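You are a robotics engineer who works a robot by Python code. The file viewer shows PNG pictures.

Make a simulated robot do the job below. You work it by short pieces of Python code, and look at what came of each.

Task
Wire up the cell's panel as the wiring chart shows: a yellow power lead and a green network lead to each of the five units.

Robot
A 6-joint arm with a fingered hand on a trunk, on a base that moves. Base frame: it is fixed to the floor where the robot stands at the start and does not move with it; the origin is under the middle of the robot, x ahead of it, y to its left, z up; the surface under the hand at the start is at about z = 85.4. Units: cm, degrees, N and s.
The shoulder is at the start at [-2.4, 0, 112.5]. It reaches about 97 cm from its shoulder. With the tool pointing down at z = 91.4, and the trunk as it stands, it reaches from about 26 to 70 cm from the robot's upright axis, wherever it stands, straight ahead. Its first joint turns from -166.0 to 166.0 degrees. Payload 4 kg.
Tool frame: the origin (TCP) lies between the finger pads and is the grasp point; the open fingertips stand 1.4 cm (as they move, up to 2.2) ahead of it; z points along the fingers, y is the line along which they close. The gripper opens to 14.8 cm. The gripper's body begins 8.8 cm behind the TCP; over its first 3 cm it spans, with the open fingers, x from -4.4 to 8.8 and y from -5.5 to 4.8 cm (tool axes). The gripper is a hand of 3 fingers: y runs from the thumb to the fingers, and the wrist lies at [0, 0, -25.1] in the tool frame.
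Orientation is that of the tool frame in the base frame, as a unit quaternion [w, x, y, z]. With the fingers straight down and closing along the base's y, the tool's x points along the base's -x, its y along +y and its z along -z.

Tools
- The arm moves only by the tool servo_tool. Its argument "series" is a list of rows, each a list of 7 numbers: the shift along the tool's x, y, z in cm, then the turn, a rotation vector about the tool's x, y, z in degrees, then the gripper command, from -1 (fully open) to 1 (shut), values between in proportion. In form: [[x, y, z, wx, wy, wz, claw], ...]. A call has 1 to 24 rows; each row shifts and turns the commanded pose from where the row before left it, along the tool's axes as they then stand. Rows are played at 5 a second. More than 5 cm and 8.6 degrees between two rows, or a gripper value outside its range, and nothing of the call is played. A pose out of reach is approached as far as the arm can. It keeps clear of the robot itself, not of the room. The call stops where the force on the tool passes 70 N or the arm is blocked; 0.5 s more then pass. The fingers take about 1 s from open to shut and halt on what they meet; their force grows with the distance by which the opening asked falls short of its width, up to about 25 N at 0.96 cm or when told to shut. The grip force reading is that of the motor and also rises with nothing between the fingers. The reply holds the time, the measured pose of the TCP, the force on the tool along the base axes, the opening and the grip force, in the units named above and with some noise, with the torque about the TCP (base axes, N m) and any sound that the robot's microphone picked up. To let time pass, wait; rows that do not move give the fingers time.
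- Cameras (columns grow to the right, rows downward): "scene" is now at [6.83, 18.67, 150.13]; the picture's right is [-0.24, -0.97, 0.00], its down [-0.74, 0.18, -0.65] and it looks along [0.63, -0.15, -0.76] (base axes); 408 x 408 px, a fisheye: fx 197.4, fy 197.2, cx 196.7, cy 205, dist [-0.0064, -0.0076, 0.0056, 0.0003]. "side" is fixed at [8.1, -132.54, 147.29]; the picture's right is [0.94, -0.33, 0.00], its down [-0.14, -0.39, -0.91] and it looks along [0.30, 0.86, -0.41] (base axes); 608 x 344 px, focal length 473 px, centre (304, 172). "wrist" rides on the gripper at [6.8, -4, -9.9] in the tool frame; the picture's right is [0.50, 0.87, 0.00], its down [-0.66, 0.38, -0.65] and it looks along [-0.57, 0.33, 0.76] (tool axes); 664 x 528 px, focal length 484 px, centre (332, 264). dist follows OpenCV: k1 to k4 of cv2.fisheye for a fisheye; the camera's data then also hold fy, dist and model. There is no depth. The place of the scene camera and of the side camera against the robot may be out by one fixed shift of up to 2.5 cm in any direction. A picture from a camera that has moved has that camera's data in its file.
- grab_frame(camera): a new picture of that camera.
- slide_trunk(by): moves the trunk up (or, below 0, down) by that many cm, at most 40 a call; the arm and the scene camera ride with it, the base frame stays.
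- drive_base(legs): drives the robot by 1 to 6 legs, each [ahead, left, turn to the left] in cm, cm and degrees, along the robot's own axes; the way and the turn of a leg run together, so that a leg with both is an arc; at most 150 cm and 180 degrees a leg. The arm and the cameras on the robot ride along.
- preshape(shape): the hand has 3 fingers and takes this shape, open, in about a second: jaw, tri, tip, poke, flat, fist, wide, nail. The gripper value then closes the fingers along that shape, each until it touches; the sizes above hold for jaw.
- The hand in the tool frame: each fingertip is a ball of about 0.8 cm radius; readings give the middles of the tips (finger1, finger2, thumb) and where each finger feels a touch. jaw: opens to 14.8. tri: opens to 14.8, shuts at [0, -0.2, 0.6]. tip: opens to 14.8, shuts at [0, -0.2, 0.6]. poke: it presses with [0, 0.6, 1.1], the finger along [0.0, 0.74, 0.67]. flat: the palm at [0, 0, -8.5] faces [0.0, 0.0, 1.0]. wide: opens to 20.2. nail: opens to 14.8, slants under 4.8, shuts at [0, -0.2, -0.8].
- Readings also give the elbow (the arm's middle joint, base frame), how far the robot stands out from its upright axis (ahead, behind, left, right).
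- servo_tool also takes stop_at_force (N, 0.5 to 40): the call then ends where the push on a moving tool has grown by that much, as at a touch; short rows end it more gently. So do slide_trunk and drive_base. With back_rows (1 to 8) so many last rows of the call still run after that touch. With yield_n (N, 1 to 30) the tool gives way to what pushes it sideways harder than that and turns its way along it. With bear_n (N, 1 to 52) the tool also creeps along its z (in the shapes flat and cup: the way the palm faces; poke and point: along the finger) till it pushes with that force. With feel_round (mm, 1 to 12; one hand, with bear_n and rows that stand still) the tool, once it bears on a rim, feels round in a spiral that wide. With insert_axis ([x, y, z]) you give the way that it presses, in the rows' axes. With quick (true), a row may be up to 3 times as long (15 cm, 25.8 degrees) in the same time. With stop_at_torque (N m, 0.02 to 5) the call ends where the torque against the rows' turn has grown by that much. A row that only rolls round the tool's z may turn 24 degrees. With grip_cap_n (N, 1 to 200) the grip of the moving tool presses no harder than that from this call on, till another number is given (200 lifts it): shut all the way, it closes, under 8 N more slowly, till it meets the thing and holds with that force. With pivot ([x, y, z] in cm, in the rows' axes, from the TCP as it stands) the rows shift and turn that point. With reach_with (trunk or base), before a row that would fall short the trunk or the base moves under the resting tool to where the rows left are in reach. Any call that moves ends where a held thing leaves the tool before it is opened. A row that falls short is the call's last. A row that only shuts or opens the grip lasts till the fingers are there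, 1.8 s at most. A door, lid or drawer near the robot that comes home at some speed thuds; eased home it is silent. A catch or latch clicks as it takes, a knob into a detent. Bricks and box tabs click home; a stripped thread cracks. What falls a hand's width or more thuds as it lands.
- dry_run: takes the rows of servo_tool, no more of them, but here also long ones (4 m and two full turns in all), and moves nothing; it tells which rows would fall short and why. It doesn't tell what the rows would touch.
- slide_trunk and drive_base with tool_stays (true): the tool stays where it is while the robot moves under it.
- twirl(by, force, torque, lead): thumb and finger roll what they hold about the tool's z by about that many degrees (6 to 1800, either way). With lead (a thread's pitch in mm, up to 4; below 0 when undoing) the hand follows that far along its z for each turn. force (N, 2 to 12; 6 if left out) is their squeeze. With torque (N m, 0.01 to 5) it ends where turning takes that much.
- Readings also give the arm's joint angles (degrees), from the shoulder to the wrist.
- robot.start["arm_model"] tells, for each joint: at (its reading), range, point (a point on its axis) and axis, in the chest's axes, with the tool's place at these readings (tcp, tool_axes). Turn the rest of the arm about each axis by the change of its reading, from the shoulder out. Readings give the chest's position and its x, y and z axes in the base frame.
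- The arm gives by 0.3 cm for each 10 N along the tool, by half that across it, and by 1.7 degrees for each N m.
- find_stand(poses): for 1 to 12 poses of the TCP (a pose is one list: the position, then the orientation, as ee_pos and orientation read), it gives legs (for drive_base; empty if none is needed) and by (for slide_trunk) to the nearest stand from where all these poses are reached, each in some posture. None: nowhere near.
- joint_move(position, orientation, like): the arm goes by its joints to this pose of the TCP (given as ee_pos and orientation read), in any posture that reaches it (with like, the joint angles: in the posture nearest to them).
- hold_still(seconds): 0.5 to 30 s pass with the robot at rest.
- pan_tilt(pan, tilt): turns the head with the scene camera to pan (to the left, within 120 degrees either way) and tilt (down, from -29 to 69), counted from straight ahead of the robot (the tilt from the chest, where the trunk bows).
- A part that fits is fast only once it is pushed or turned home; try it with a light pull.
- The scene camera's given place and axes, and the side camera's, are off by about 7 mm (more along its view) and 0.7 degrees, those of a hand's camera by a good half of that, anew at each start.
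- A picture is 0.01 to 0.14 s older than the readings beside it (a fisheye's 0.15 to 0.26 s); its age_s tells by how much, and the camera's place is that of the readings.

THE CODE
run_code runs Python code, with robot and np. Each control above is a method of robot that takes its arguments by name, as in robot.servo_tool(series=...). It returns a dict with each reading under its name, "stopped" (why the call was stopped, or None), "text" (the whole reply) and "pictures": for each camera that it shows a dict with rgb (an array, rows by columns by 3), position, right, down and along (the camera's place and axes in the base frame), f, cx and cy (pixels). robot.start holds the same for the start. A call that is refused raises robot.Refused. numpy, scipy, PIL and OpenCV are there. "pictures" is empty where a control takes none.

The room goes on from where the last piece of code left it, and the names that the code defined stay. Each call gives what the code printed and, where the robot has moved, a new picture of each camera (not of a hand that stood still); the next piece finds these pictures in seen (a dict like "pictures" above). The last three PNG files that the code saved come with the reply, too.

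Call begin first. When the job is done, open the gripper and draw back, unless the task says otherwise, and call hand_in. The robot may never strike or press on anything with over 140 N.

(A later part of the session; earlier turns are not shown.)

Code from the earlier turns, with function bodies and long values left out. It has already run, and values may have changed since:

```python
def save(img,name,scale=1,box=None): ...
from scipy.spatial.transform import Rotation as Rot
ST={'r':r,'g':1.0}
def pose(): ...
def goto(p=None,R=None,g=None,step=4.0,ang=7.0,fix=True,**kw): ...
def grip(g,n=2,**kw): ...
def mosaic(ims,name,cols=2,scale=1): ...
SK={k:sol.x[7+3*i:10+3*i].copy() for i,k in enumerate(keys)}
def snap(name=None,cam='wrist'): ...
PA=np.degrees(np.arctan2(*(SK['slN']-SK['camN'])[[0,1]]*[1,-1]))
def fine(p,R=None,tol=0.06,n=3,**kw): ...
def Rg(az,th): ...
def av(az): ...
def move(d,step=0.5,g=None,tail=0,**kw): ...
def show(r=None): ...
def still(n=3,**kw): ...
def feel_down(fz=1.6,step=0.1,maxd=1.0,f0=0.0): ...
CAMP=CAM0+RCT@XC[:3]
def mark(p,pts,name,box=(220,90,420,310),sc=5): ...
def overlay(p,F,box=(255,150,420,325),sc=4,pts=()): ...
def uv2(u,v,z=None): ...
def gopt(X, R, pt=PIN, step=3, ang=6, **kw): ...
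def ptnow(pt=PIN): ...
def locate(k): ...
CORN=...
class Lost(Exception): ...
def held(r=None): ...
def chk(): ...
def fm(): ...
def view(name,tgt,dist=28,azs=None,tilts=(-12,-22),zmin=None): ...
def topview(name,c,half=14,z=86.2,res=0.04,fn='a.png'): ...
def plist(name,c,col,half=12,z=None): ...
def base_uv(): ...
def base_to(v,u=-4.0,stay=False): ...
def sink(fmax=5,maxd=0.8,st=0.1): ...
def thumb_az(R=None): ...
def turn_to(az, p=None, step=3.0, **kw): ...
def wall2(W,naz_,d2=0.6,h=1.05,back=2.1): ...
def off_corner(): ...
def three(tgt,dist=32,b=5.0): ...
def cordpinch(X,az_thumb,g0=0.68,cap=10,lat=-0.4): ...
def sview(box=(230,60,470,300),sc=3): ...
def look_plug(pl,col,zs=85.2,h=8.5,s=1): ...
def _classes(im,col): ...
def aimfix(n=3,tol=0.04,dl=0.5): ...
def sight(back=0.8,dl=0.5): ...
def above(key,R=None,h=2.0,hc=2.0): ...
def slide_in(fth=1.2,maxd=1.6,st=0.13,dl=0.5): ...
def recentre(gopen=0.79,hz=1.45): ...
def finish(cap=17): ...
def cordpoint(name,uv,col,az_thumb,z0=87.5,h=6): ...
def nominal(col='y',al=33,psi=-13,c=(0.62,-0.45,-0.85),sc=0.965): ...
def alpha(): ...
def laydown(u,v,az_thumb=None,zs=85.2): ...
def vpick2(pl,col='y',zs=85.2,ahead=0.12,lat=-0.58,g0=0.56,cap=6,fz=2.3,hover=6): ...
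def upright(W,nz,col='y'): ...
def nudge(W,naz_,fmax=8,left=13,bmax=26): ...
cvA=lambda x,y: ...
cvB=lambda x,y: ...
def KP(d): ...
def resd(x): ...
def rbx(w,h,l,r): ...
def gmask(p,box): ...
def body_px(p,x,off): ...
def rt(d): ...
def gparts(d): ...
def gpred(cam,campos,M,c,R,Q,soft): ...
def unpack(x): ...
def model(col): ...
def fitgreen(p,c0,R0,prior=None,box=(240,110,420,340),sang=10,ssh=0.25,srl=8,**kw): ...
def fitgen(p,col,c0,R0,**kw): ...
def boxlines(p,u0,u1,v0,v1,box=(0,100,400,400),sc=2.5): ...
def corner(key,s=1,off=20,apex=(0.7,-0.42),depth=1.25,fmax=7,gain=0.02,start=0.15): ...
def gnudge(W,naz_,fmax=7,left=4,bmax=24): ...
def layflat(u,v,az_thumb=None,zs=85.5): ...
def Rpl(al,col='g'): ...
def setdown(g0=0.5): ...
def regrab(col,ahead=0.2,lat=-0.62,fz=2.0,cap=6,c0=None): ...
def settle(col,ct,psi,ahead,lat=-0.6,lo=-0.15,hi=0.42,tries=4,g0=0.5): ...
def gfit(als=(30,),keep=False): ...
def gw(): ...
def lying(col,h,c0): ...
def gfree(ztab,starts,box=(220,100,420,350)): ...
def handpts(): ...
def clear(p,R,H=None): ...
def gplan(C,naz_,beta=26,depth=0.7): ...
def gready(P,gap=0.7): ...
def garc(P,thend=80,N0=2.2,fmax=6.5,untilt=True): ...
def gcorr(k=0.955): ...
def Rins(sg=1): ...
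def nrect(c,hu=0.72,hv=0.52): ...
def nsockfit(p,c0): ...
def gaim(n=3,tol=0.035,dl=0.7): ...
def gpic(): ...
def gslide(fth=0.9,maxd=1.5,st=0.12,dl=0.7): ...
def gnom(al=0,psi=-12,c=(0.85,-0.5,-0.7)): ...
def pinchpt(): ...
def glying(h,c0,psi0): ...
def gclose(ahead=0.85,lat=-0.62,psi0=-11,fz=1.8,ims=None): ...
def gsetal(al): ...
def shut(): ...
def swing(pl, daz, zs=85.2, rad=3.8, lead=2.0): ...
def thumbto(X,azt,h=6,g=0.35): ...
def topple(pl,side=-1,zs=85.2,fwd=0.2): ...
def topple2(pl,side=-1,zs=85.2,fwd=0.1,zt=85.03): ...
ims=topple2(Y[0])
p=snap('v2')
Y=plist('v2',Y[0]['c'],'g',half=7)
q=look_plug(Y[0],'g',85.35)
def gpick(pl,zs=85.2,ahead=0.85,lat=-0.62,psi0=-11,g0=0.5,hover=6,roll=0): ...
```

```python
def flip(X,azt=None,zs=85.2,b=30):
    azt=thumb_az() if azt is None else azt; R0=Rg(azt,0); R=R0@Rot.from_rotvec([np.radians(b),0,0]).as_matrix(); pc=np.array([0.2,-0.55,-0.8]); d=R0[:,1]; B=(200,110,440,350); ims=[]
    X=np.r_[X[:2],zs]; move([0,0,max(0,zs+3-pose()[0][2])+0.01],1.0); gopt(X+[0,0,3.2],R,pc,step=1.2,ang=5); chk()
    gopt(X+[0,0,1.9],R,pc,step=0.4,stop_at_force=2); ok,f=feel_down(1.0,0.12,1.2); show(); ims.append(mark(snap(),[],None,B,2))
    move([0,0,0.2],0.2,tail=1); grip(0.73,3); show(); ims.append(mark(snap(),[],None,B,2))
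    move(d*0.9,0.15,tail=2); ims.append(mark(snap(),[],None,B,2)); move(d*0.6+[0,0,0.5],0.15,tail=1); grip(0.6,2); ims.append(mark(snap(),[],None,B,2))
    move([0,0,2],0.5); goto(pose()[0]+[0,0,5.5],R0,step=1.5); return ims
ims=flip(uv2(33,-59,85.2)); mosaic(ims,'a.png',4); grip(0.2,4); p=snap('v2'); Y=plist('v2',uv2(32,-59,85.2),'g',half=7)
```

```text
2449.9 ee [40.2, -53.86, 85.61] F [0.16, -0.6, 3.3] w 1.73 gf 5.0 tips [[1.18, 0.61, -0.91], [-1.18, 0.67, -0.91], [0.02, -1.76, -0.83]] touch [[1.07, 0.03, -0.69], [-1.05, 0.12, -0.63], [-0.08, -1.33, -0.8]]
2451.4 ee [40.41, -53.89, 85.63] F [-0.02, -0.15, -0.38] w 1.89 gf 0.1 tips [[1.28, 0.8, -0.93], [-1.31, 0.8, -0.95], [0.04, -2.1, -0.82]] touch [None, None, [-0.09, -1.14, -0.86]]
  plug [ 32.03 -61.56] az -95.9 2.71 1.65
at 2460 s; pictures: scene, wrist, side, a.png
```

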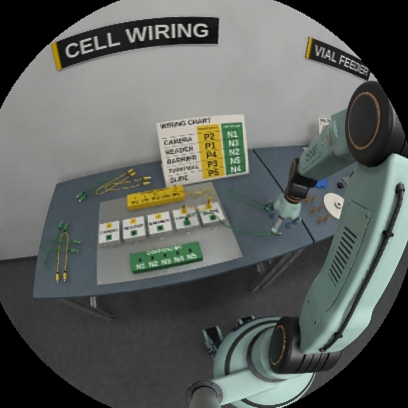

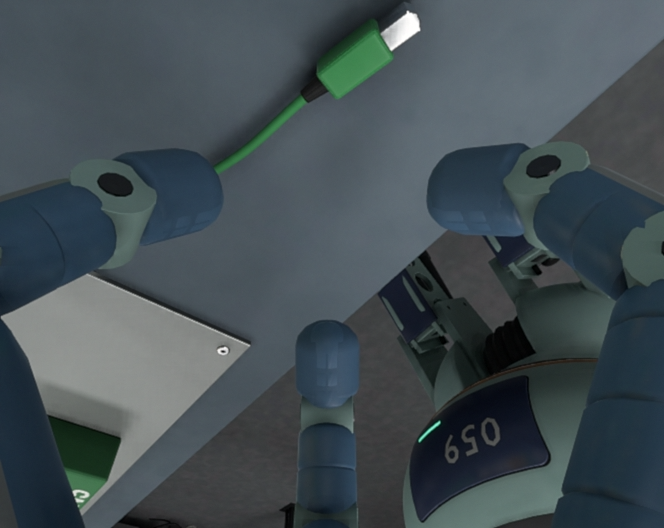

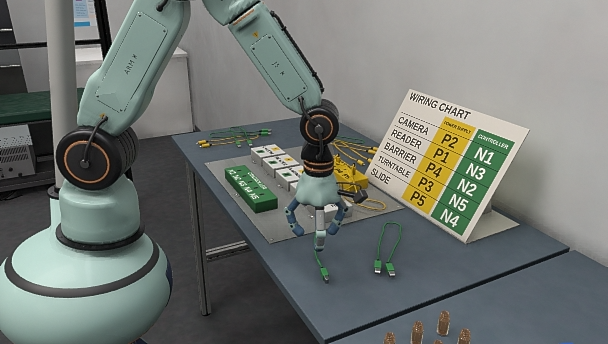

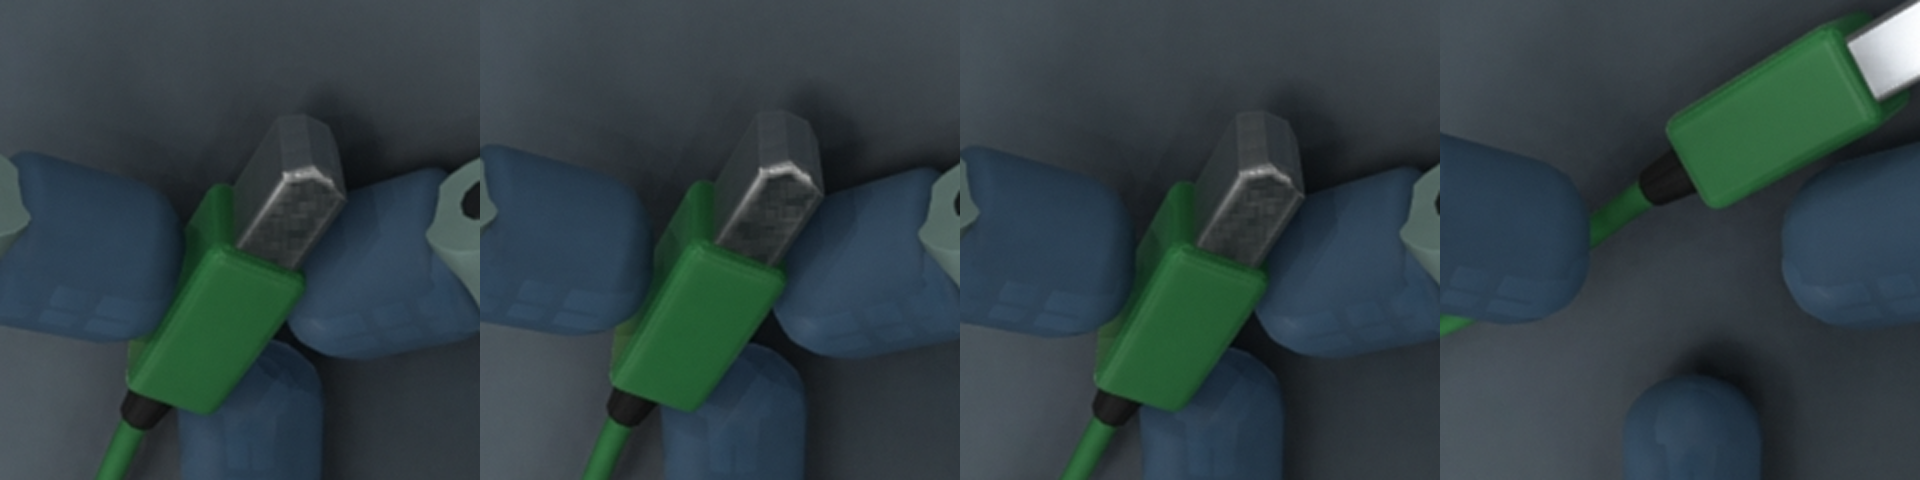

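```python
goto(uv2(36,-48,100),Rg(20,0)); base_to(-13,u=-4,stay=True); print(base_uv())
grip(-0.3,4); tgt=uv2(33,-58,85.5); p=view('v1',tgt,dist=30); topview('v1',tgt,half=16,res=0.045); Y=plist('v1',tgt,'g',half=9)
```

```text
goto err 0.3194016656900788 0.2386878217874881
base None [ -4.37 -13.76] 8.0 [42.2, -42.97, 99.82]
[ -4.37 -13.76]
  plug [ 32.17 -61.46] az -99.0 2.61 1.52
at 2471 s; pictures: scene, wrist, side, a.png
```

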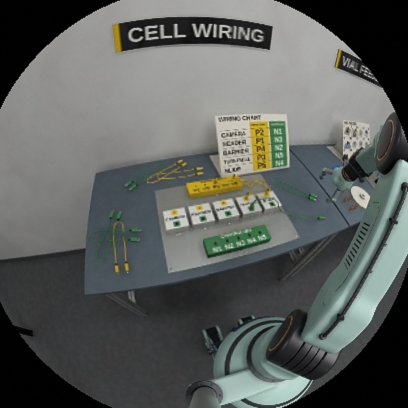

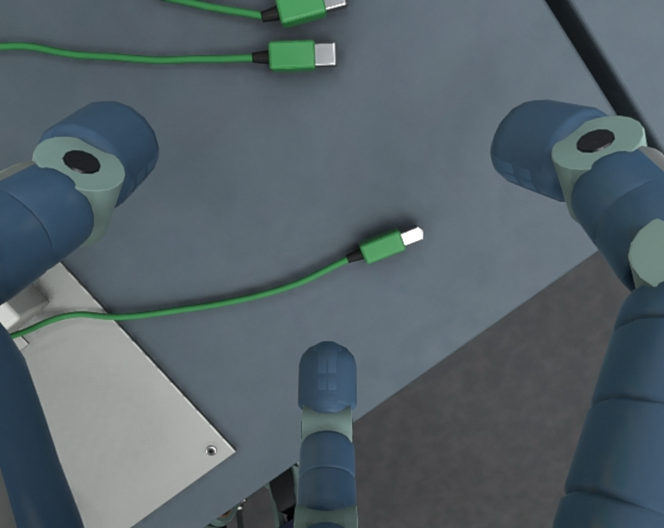

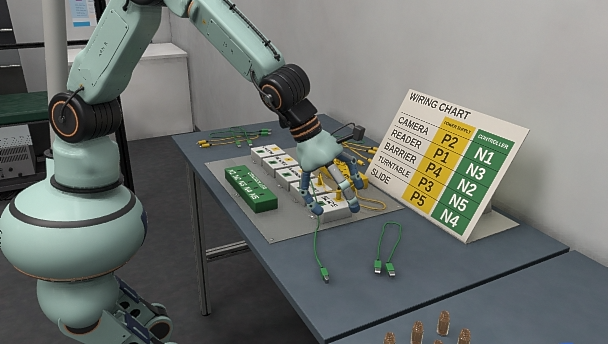

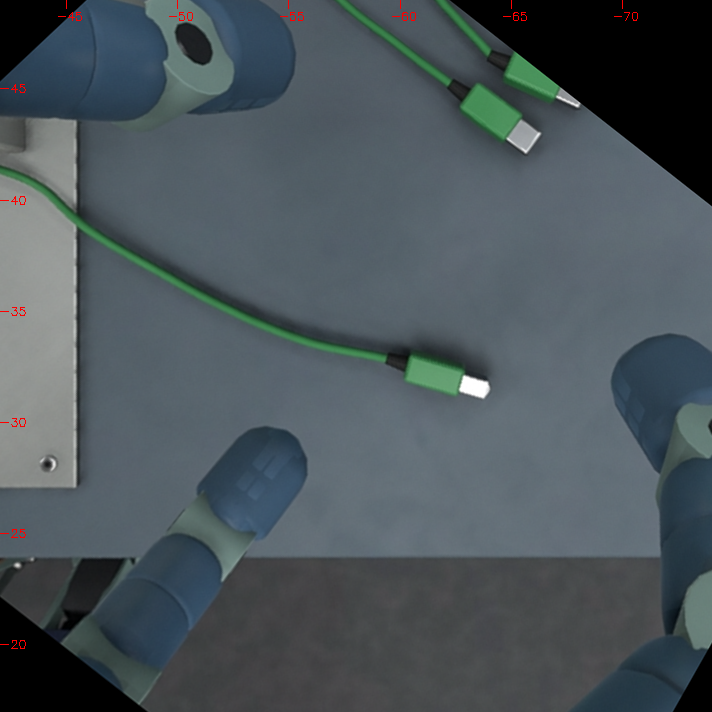

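```python
q=look_plug(Y[0],'g',85.35)
def gpick(pl,zs=85.2,ahead=0.85,lat=-0.62,psi0=-11,g0=0.5,hover=6,roll=0,fz=1.8):
    ST['roll']=roll; R=Rg(pl['az']+90+psi0,0); grip(g0,3,grip_cap_n=6) if abs(ST['g']-g0)>0.045 else None
    pg=np.array(pl['c'])-R@[ahead,lat,0]; pg[2]=zs
    goto(pg+[0,0,hover],R); r=goto(pg+[0,0,2.3],R,step=1.5,stop_at_force=5)
    if r['stopped']: raise Lost('stopped')
    fine(pg+[0,0,2.3],R); r=move([0,0,-1.9],0.4,stop_at_force=3)
    ok,f=feel_down(1.0,0.12,1.2); z0=pose()[0][2]; print('touch at',round(z0,2),ST['r'].get('touch'))
    if not ok or abs(z0-zs+0.15)>0.45: show(); raise Lost('odd touch')
    move([0,0,0.3],0.3,tail=2); gclose(ahead,lat,psi0,fz=fz)
gpick(q,ahead=0.6,lat=-0.5,psi0=-7,g0=0.54,roll=90,fz=3.2)
```

```text
plug [ 32.03 -61.45] az -95.4 2.7 1.6 moved [-0.14 -0.01]
touch at 84.9 [[1.71, 0.99, 0.08], [-1.77, 0.88, -0.01], [0.03, -2.49, -0.01]]
lying c [ 0.57 -0.52 -0.5 ] psi -2.7 k 1.040 rms 0.19 roll 90
lying c [ 0.51 -0.56 -0.5 ] psi -7.2 k 1.047 rms 0.13 roll 90
lying c [ 0.64 -0.48 -0.5 ] psi -7.0 k 1.043 rms 0.14 roll 90
2494.9 ee [39.77, -55.77, 84.87] F [0.4, 0.17, 2.94] w 1.53 gf 6.3 tips [[1.13, 0.83, -0.92], [-0.93, 0.67, -0.88], [-0.04, -1.68, -0.8]] touch [[0.9, 0.05, -0.46], [-0.91, 0.01, -0.92], [0.09, -1.17, -0.7]]
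2497.3 ee [39.91, -55.87, 85.65] F [-0.27, -0.01, -0.12] w 1.18 gf 4.1 tips [[0.8, 0.79, -0.96], [-0.78, 0.75, -0.91], [0.05, -1.59, -0.8]] touch [[0.77, 0.07, -0.69], [-0.71, 0.15, -0.83], [0.07, -1.07, -0.86]]
alpha -0 psi -6 yaw -6.4 rms 0.17 T [ 3.45 -0.87 -0.96] c [ 1.03 -0.6  -0.96] w [0.11 0.99 0.09]
at 2497 s; pictures: scene, wrist, side, pick.png
```

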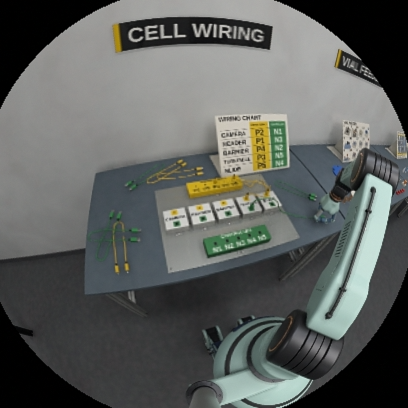

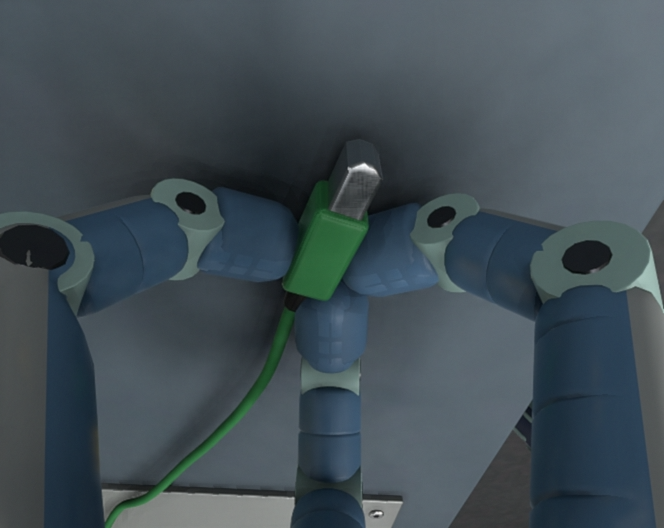

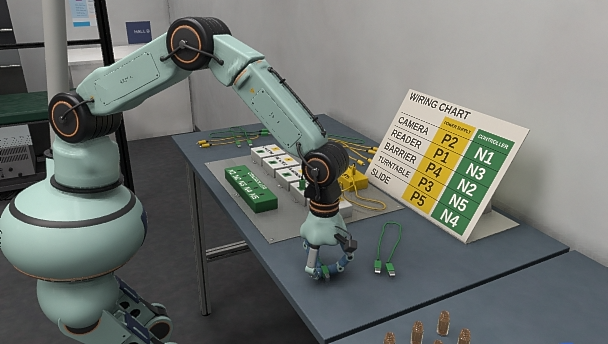

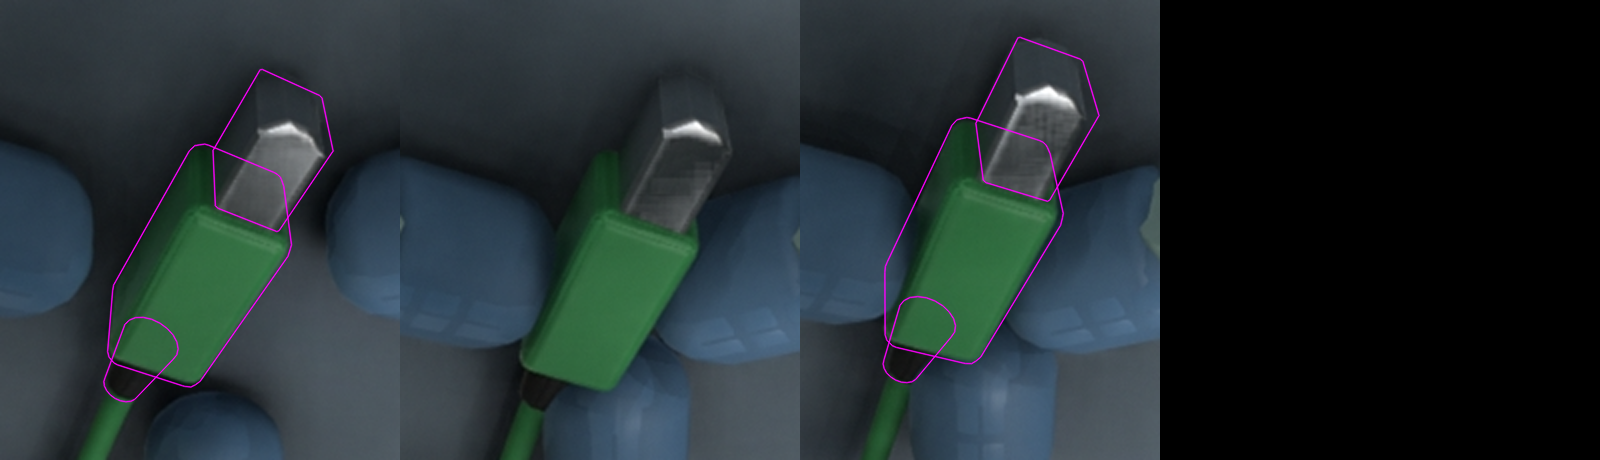

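```python
def cready(key,off=27,apex=(-0.6,-0.4),zc=95):
    C,caz=CORN[key]; azt=caz-90+off; R=Rg(azt,0); A=np.array([apex[0],apex[1],0]); ST['corner']=(C,R,A); ST['s']=1
    move([0,0,max(0.01,zc-pose()[0][2])],1.5); turn_to(azt,np.r_[C[:2],zc]-R@A,step=2); chk()
    goto(C+[0,0,2]-R@A,R,step=1.5); fine(C+[0,0,0.9]-R@A,R,step=0.6); chk(); e1=av(caz+45);e2=av(caz-45)
    return mark(snap(),[(C,(255,0,0))]+[(C+k*e,(255,0,0)) for k in(1.5,3,4.5) for e in(e1,e2)],None,(120,100,520,500),1.5)
im=cready('R'); mosaic([im,gfit((0,),keep=True)],'a.png',2); show()
```

```text
alpha 7 psi -8 yaw -7.7 rms 0.10 T [ 3.27 -0.86 -0.58] c [ 0.88 -0.53 -0.89] w [0.13 0.99 0.03]
2505.7 ee [46.86, -37.37, 89.64] F [-0.1, -0.4, -0.1] w 1.17 gf 3.1 tips [[0.8, 0.79, -0.96], [-0.78, 0.75, -0.91], [0.05, -1.59, -0.8]] touch [[0.81, 0.06, -0.59], [-0.65, 0.14, -0.89], [0.13, -1.11, -0.79]]
at 2506 s; pictures: scene, wrist, side, a.png
```

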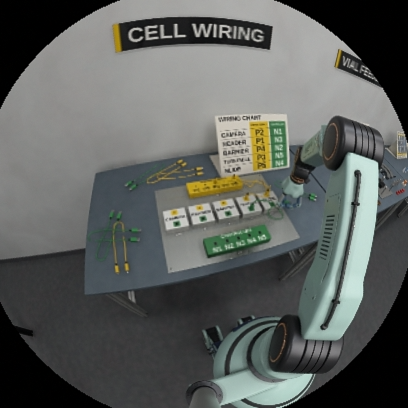

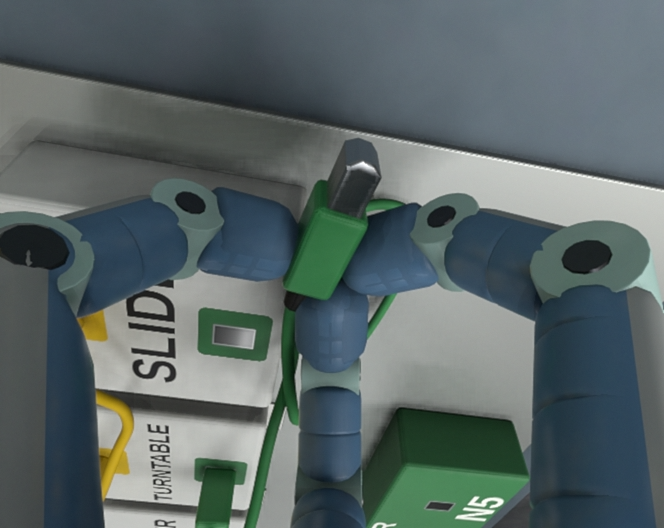

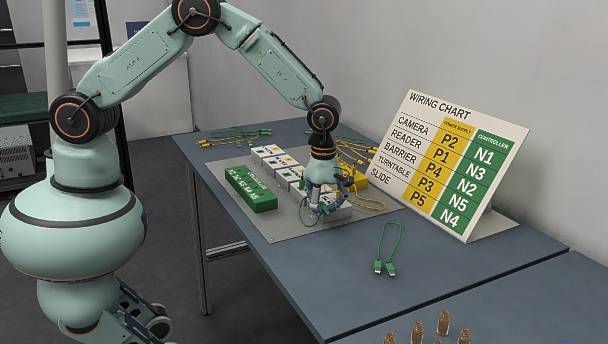

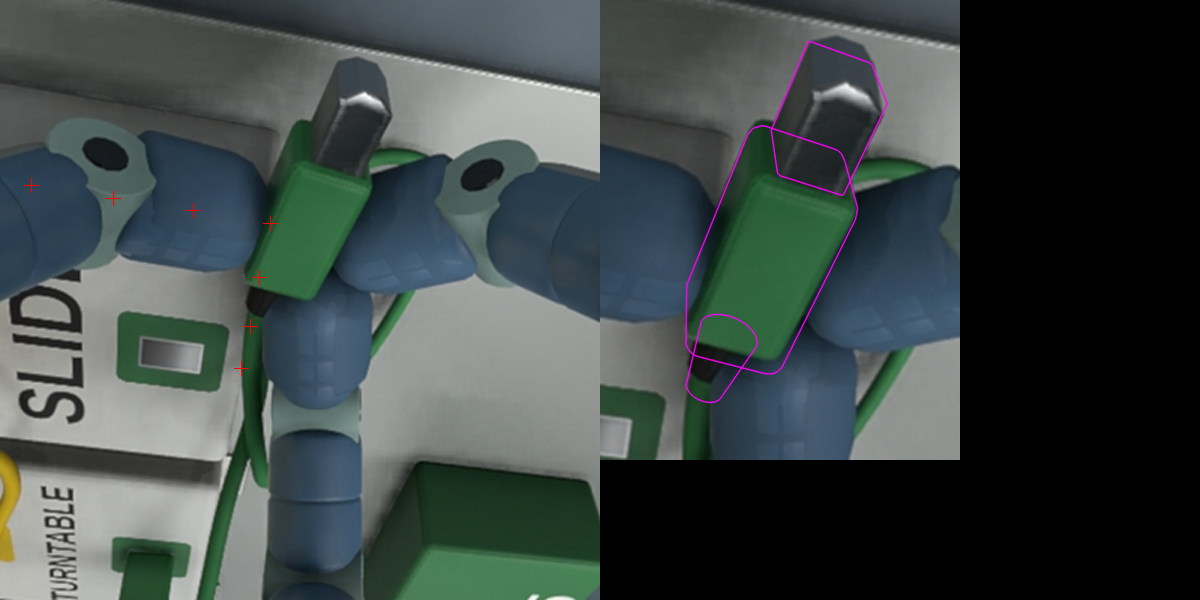

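```python
def cpress(depth=1.1,fmax=7,gain=0.02,start=0.1,every=3):
    C,R,A=ST['corner']; B=(230,110,410,350); ims=[]; out=[]
    q=R.T@(C-pose()[0])
    if q[2]>start+0.1: move([0,0,start-q[2]],0.3,tail=3,stop_at_force=4)
    for j in range(22):
        f=fm(); lat=np.clip(f[:2]*gain,-0.06,0.06)*(np.abs(f[:2])>1.2)
        move([lat[0],lat[1],-0.13],0.3,tail=3); q=R.T@(C-pose()[0]); f=fm(); out.append('%.2f:%s'%(q[2],np.round(R.T@f,1)))
        if not held() or q[2]<-depth or f[2]>fmax: break
        if j%every==every-1: ims.append(mark(snap(),[],None,B,2))
    print(' '.join(out)); print(np.round(q,2)); show(); return ims[-3:]+[mark(snap(),[],None,B,2)]
ims=cpress(0.95); mosaic(ims,'a.png',4)
```

```text
-0.05:[-0.3 -0.   0. ] -0.26:[-0.1  0.2  0. ] -0.42:[ 0.4  0.4 -0.5] -0.40:[ 0.3 -0.3 -2.1] -0.45:[ 0.3 -0.5 -3.7] -0.49:[ 1.7 -0.4 -3.7] -0.63:[ 0.8 -0.2 -4.2] -0.77:[-0.  -1.7 -4.2] -1.15:[ 0.9 -0.4 -2.5]
[-0.71 -0.31 -1.15]
2515.6 ee [46.91, -37.27, 87.61] F [0.28, -0.94, 2.49] w 1.12 gf 5.1 tips [[1.08, 0.69, -0.93], [-0.68, 0.66, -0.98], [0.05, -1.59, -0.8]] touch [[0.74, 0.11, -0.6], [-0.31, 0.36, -0.85], [0.28, -1.07, -0.61]]
at 2516 s; pictures: scene, wrist, side, a.png
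```

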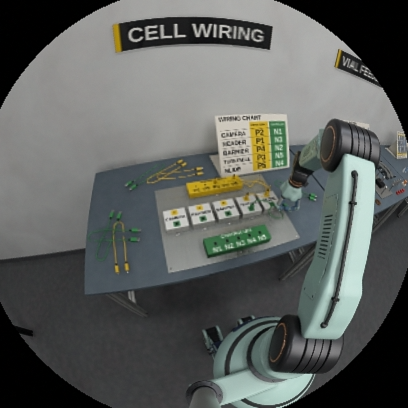

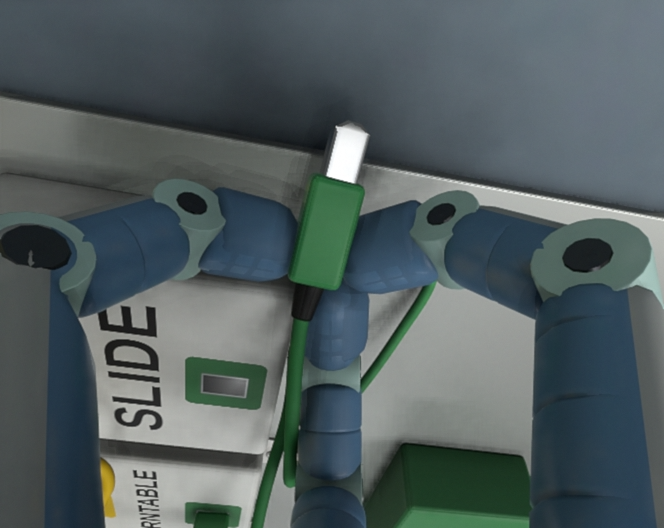

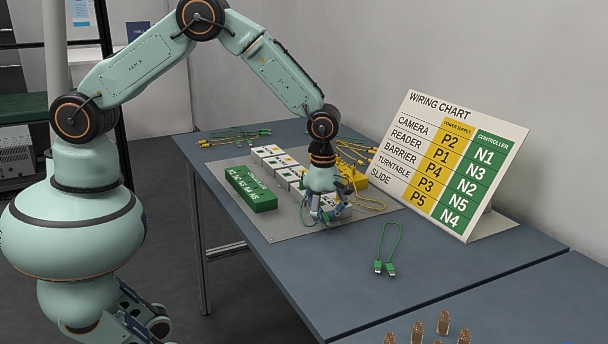

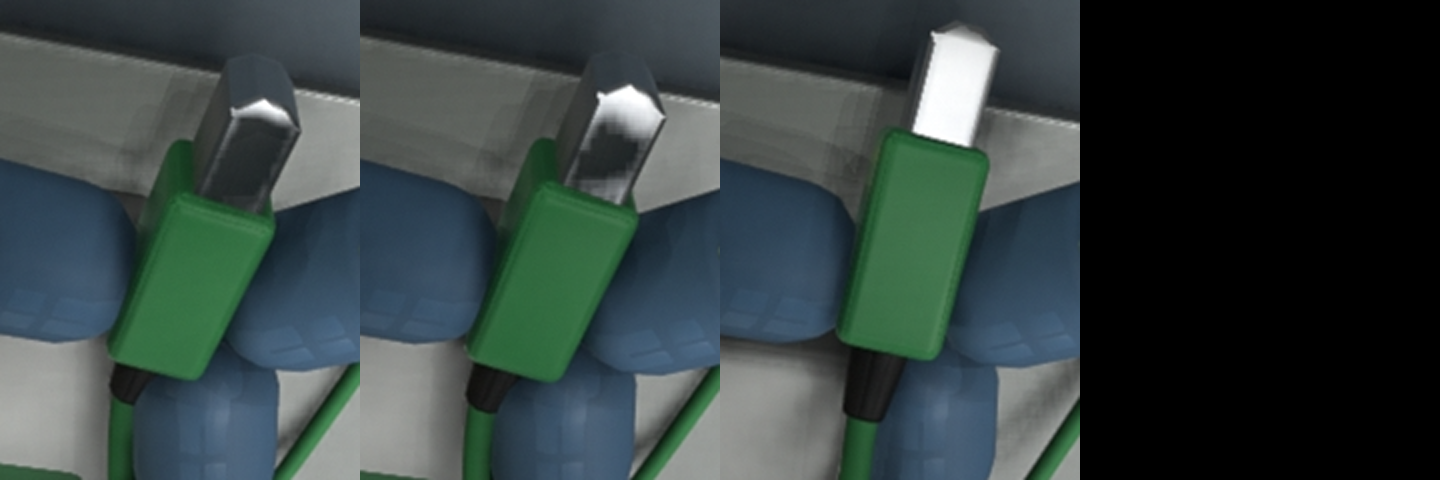

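```python
off_corner(); ims=[gfit((35,))]
CW=uv2(28.75,-29.3,88.76); P=gplan(CW,PA,beta=22); print(P['cl'],P['L'],P['th0'],P['G'],P['azt'])
ims.append(gready(P)); ims.append(gfit((35,),keep=True)); mosaic(ims,'a.png',3); show()
```

```text
alpha 26 psi -13 yaw -13.9 rms 0.15 T [ 3.17 -1.06  0.53] c [ 1.05 -0.56 -0.55] w [ 0.24  0.97 -0.02]
(np.float64(0.9542103832293911), 'ctl2') 3.0293644682274623 37.7493361222013 [ 0.58 -0.44 -0.79] 83.69622836484686
goto err 0.3008228754761762 0.3455648641473293
f0 [ 0.17  0.06 -0.11] None
alpha 30 psi -13 yaw -12.3 rms 0.17 T [ 3.08 -1.02  0.68] c [ 1.04 -0.56 -0.55] w [0.21 0.98 0.01]
2528.1 ee [28.55, -26.02, 89.4] F [0.17, 0.06, -0.11] w 1.03 gf 4.1 tips [[0.94, 0.72, -0.83], [-0.8, 0.64, -0.81], [0.08, -1.66, -0.71]] touch [[0.73, 0.08, -0.69], [-0.5, 0.21, -1.05], [0.03, -1.0, -0.72]]
at 2528 s; pictures: scene, wrist, side, a.png
```

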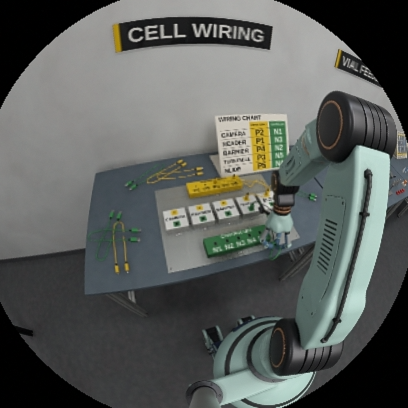

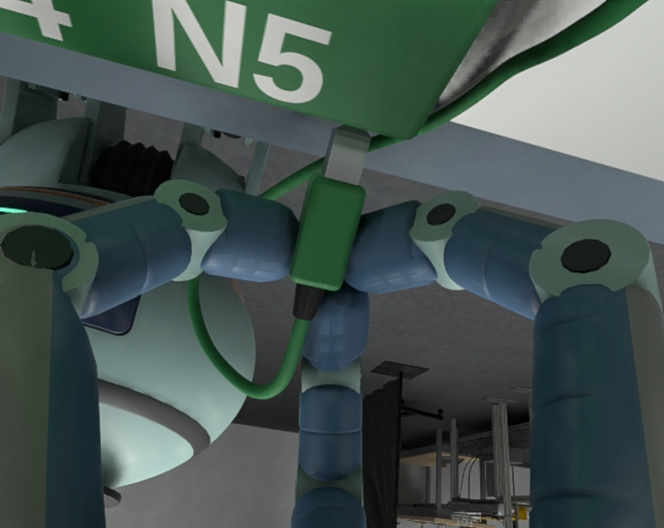

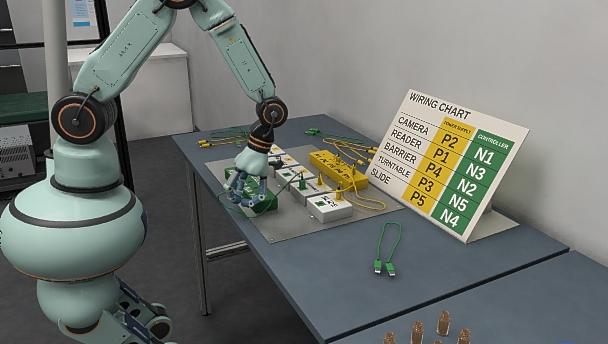

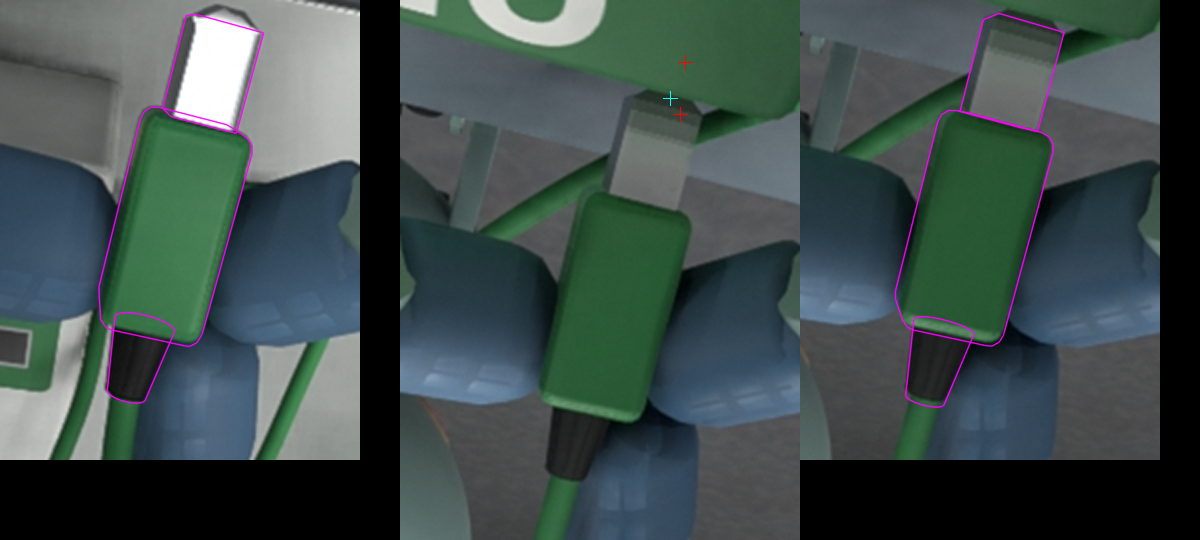

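```python
ims=[]
try: ims+=garc(P)
finally: mosaic(ims or [snap()['rgb']],'a.png',3)
```

```text
contact after 0.59 [-0.9 -0.4 -0.1]
39:0.9,-0.3,-0.1(-0.07) 43:1.1,-0.3,-0.2(0.12) 46:1.1,0.2,-0.4(-0.05) 50:1.3,-0.7,0.1(0.08) 52:1.7,-0.2,0.3(0.10) 56:0.8,-0.0,0.0(0.05) 58:1.0,-0.6,-0.1(0.09) 64:1.2,-0.2,-0.3(-0.00) 65:0.9,-0.2,-0.1(-0.05) 68:1.1,-0.5,-0.2(0.15) 67:1.3,-0.1,0.2(0.14) 74:1.0,0.0,0.1(-0.04) 75:0.7,0.3,0.2(0.20) 78:1.1,0.2,-0.3(0.10) 79:1.2,-0.5,0.1(0.11) 83:1.0,-0.0,0.1(0.20)
2547.0 ee [31.1, -25.78, 90.79] F [-0.83, -0.12, 0.03] w 1.01 gf 3.8 tips [[0.96, 0.77, -0.86], [-0.8, 0.64, -0.81], [0.05, -1.51, -0.88]] touch [[0.84, 0.25, -0.64], [-0.14, 0.44, -0.99], [0.22, -0.97, -0.53]]
18:0.3,0.1,0.1 13:0.3,0.1,-0.4 9:0.7,-0.5,0.2 4:1.6,0.5,0.4 0:1.3,0.1,0.5
2557.3 ee [30.46, -25.94, 92.91] F [0.05, -0.07, 0.1] w 0.98 gf 5.2 tips [[1.04, 0.8, -0.82], [-0.72, 0.49, -1.07], [0.05, -1.51, -0.88]] touch [[0.87, 0.24, -0.56], [0.03, 0.36, -1.03], [0.28, -1.1, -0.74]]
alpha 68 psi -24 yaw -17.0 rms 0.38 T [ 1.03 -0.53  3.41] c [ 0.19 -0.15  1.16] w [0.29 0.95 0.05]
at 2557 s; pictures: scene, wrist, side, a.png
```

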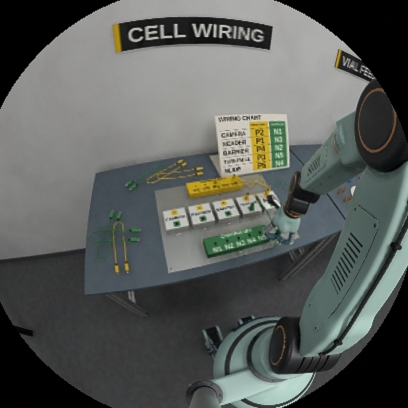

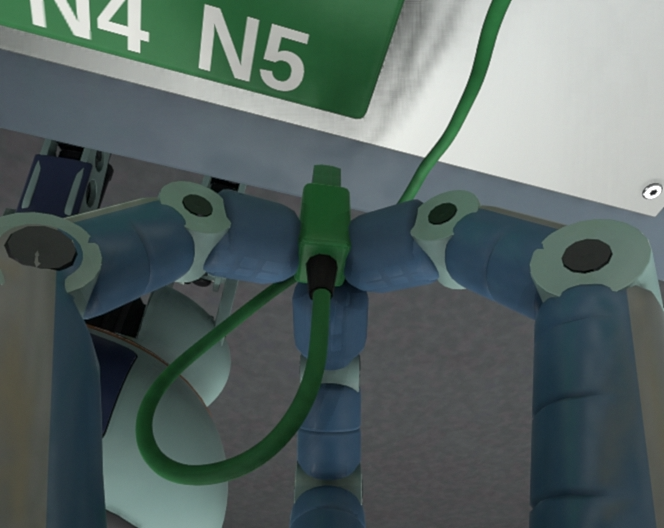

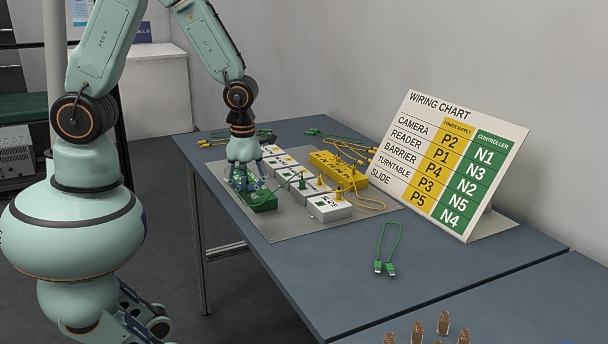

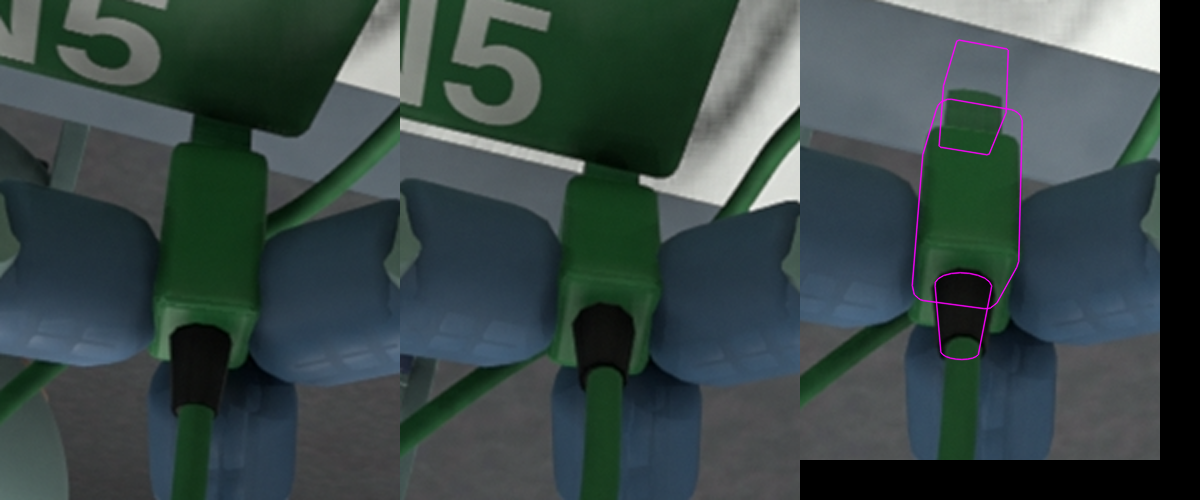

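```python
goto(uv2(29,-35,96),step=1.5); goto(uv2(32,-37,103),step=1.5); still(2); chk(); im=gfit((75,88)); save(im,'a.png'); show()
```

```text
alpha 89 psi 18 yaw -21.9 rms 0.11 T [ 0.75 -0.44  2.25] c [ 0.71 -0.45 -0.18] w [ 0.37  0.93 -0.01]
2560.9 ee [36.68, -32.45, 102.97] F [-0.18, -0.08, -0.28] w 0.94 gf 5.1 tips [[1.04, 0.8, -0.82], [-0.74, 0.53, -0.96], [0.05, -1.51, -0.88]] touch [[0.82, 0.2, -0.64], [-0.05, 0.3, -0.95], [0.1, -1.08, -0.74]]
at 2561 s; pictures: scene, wrist, side, a.png
```

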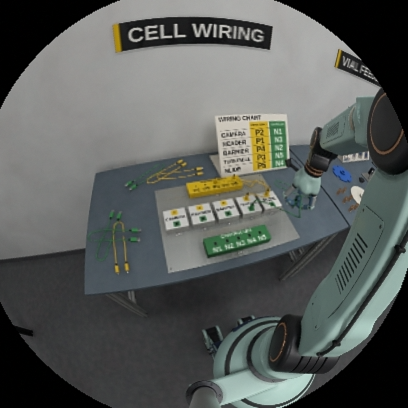

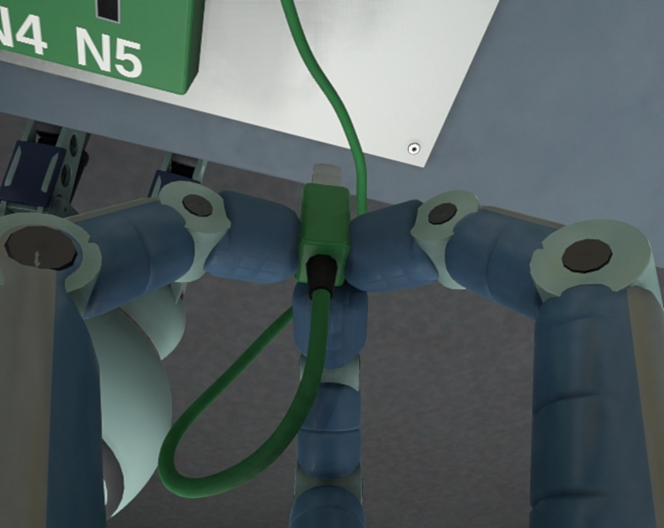

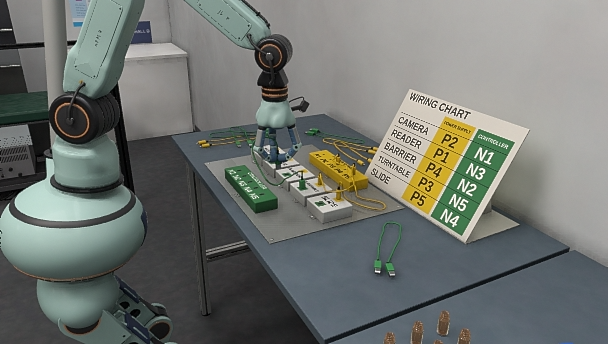

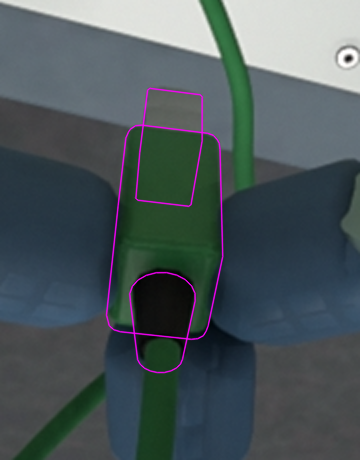

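```python
def gcorr(k=None):
    F=ST['F']; c=F['x'][:3]; Rp=F['R']; T=[np.array(t) for t in ST['r']['touch'] if t is not None]
    if k is None:
        ks=np.arange(0.93,1.05,0.004); hw=np.array([0.72,0.6])
        def dist(t,c):
            q=np.abs((t-c)@Rp[:,:2])-hw; return np.linalg.norm(np.maximum(q,0))+min(q.max(),0)
        k=ks[int(np.argmin([sum(dist(t,CAMP+k*(c-CAMP))**2 for t in T)+((k-0.99)/0.04*0.08)**2 for k in ks]))]
    ST['T']=CAMP+k*(F['tip']-CAMP); ST['pc']=CAMP+k*(c-CAMP); print('k %.3f'%k,ST['T'])
def Rins2(az):
    Rs=[Rins(1),Rins(-1)]; f=lambda R:np.degrees(np.arctan2(-R[1,1],-R[0,1]))
    R=min(Rs,key=lambda R:abs((f(R)-az+180)%360-180)); return R,f(R)
def gabove(key,az,h=2.4):
    R,azt=Rins2(az); T=ST['T']; print('thumb %.0f tilt %.0f'%(azt,np.degrees(np.arccos(-R[2,2]))),clear(SK[key]-R@T-[0,0,1.7],R))
    if abs((thumb_az()-azt+180)%360-180)>15: turn_to(azt,step=2); chk()
    z=max(ptnow(T)[2],88.76+h+1); gopt(np.r_[SK[key][:2],z],R,T,step=1.5); chk()
    fine(SK[key]+[0,0,h]-R@T,R,step=1); still(2); p,c=locate(key); print('socket off',None if c is None else c-SK[key]); ST['c']=c
    im=overlay(p,ST['F'],(250,90,410,250),3)
    if c is None: save(im,'a.png'); raise Lost('no socket')
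    return im
gcorr(); ims=[gabove('N5',260)]; sight(back=0.8,dl=0.7); ims.append(gaim()); mosaic(ims,'a.png',2); show()
```

```text
k 1.030 [ 0.55 -0.33  2.62]
thumb -104 tilt 1 (np.float64(0.9231004808058685), 'ctl0')
socket off [-0.04  0.01  0.  ]
aim err [ 0.11 -0.03] fit 0.12
aim err [ 0.11 -0.03] fit 0.12
aim err [-0.05  0.01] fit 0.10
aim err [-0.05  0.01] fit 0.11
2578.6 ee [35.7, -21.95, 92.71] F [-0.39, -0.29, -0.17] w 0.92 gf 3.8 tips [[1.04, 0.8, -0.82], [-0.74, 0.38, -0.91], [0.05, -1.51, -0.88]] touch [[0.82, 0.18, -0.84], [-0.18, 0.2, -0.89], [0.21, -0.87, -0.81]]
at 2579 s; pictures: scene, wrist, side, a.png
```

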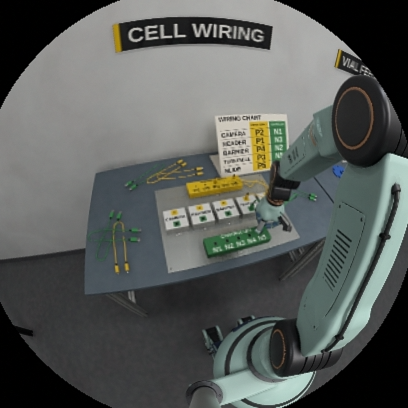

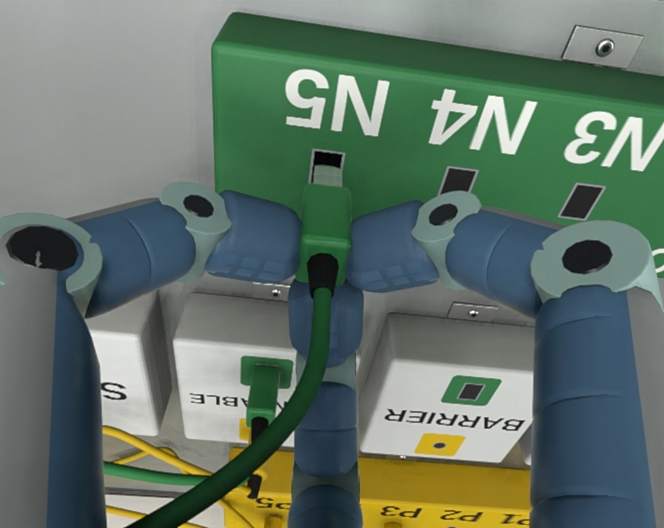

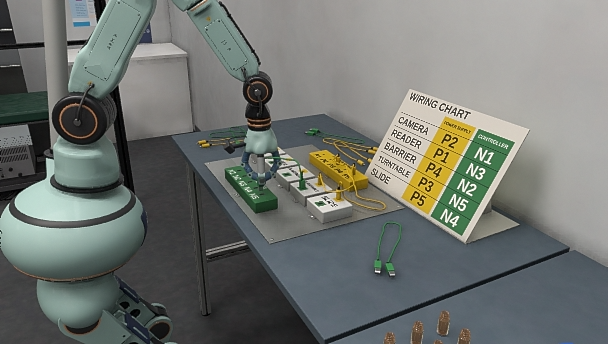

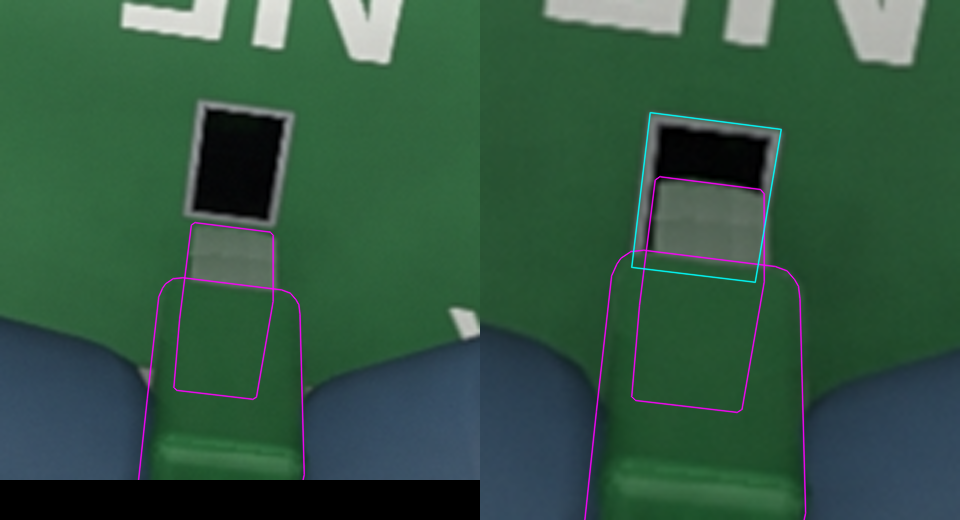

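```python
ims=gslide(); sink(3.5,0.6); ims.append(gpic()); mosaic(ims,'a.png',3)
```

```text
0.42 [-0.2  0.2 -0. ]; 0.37 [ 0.2  0.1 -0.1]; 0.20 [ 0.3 -0.2 -0.4]; 0.23 [0.  0.6 0.1]; 0.04 [-0.3  0.2  0.1]; -0.06 [-0.1 -0.1  0.3]; -0.18 [-0.4  0.1  1.5]
-0.12 [-0.3  0.1  2.6]; -0.30 [-0.6 -1.1  3. ]; -0.29 [-0.2 -1.   4. ]
2589.8 ee [36.14, -21.96, 91.09] F [-0.19, -1.18, 3.78] w 0.9 gf 5.1 tips [[1.04, 0.8, -0.82], [-0.68, 0.39, -0.95], [-0.06, -1.41, -0.81]] touch [[0.72, 0.28, -0.65], [-0.08, 0.11, -1.03], [0.3, -0.95, -0.56]]
at 2590 s; pictures: scene, wrist, side, a.png
```

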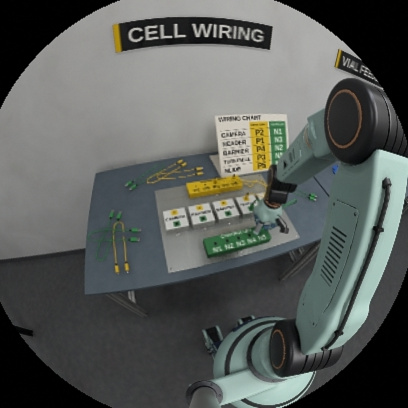

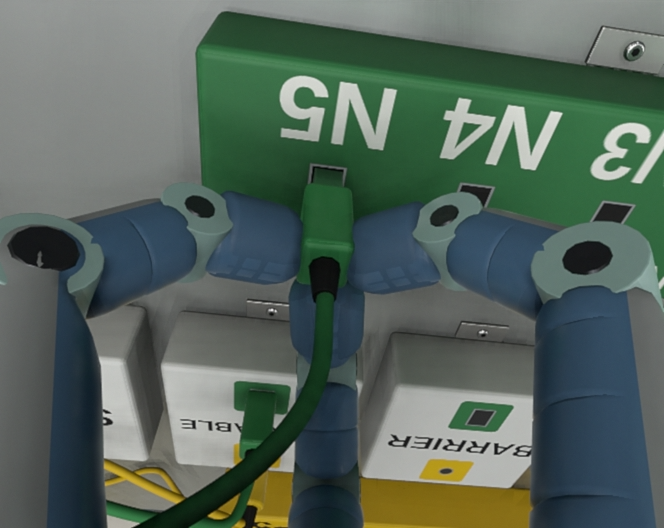

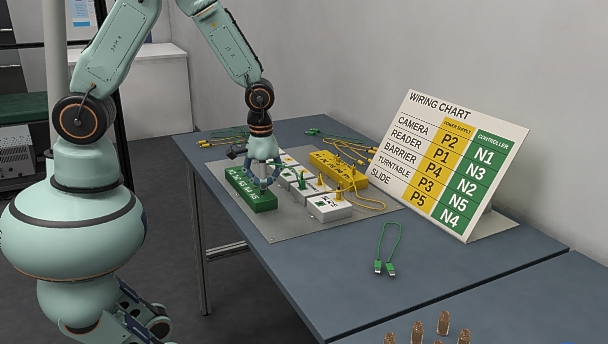

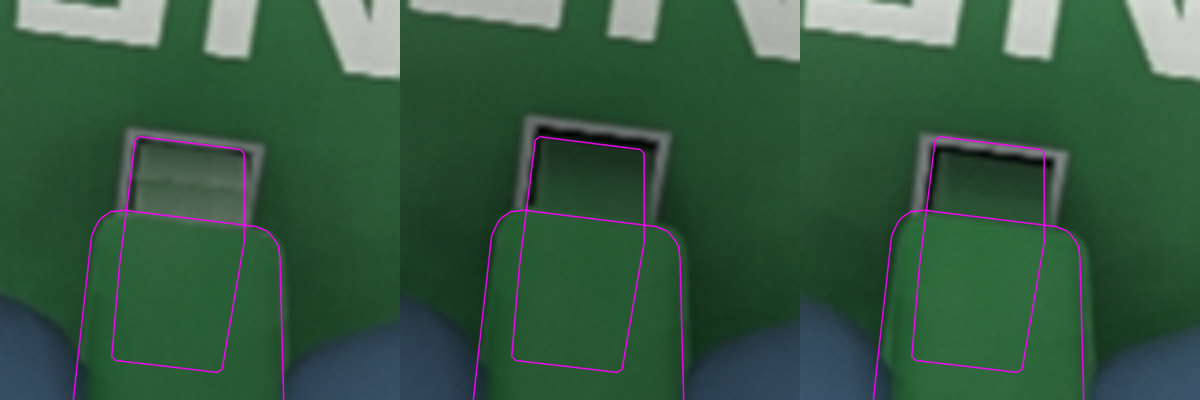

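```python
fw=-av(PA); move([0,0,0.33],0.2,tail=2); print(fm()); ims=[gpic()]; move(fw*0.11,0.2,tail=3); ims.append(gpic()); sink(3.5,0.7); ims.append(gpic()); mosaic(ims,'a.png',3)
```

```text
[-0.64 -0.24 -0.84]
-0.27 [ 0.5 -0.   2. ]; -0.32 [-0.3 -0.1  2.6]; -0.41 [-0.1 -0.1  4.2]
2594.5 ee [36.03, -21.97, 90.97] F [-0.04, -0.27, 4.05] w 0.91 gf 4.6 tips [[0.9, 0.83, -0.83], [-0.62, 0.36, -1.0], [-0.04, -1.43, -0.73]] touch [[0.71, 0.25, -0.46], [-0.14, 0.3, -0.82], [0.31, -0.9, -0.43]]
at 2595 s; pictures: scene, wrist, side, a.png
```

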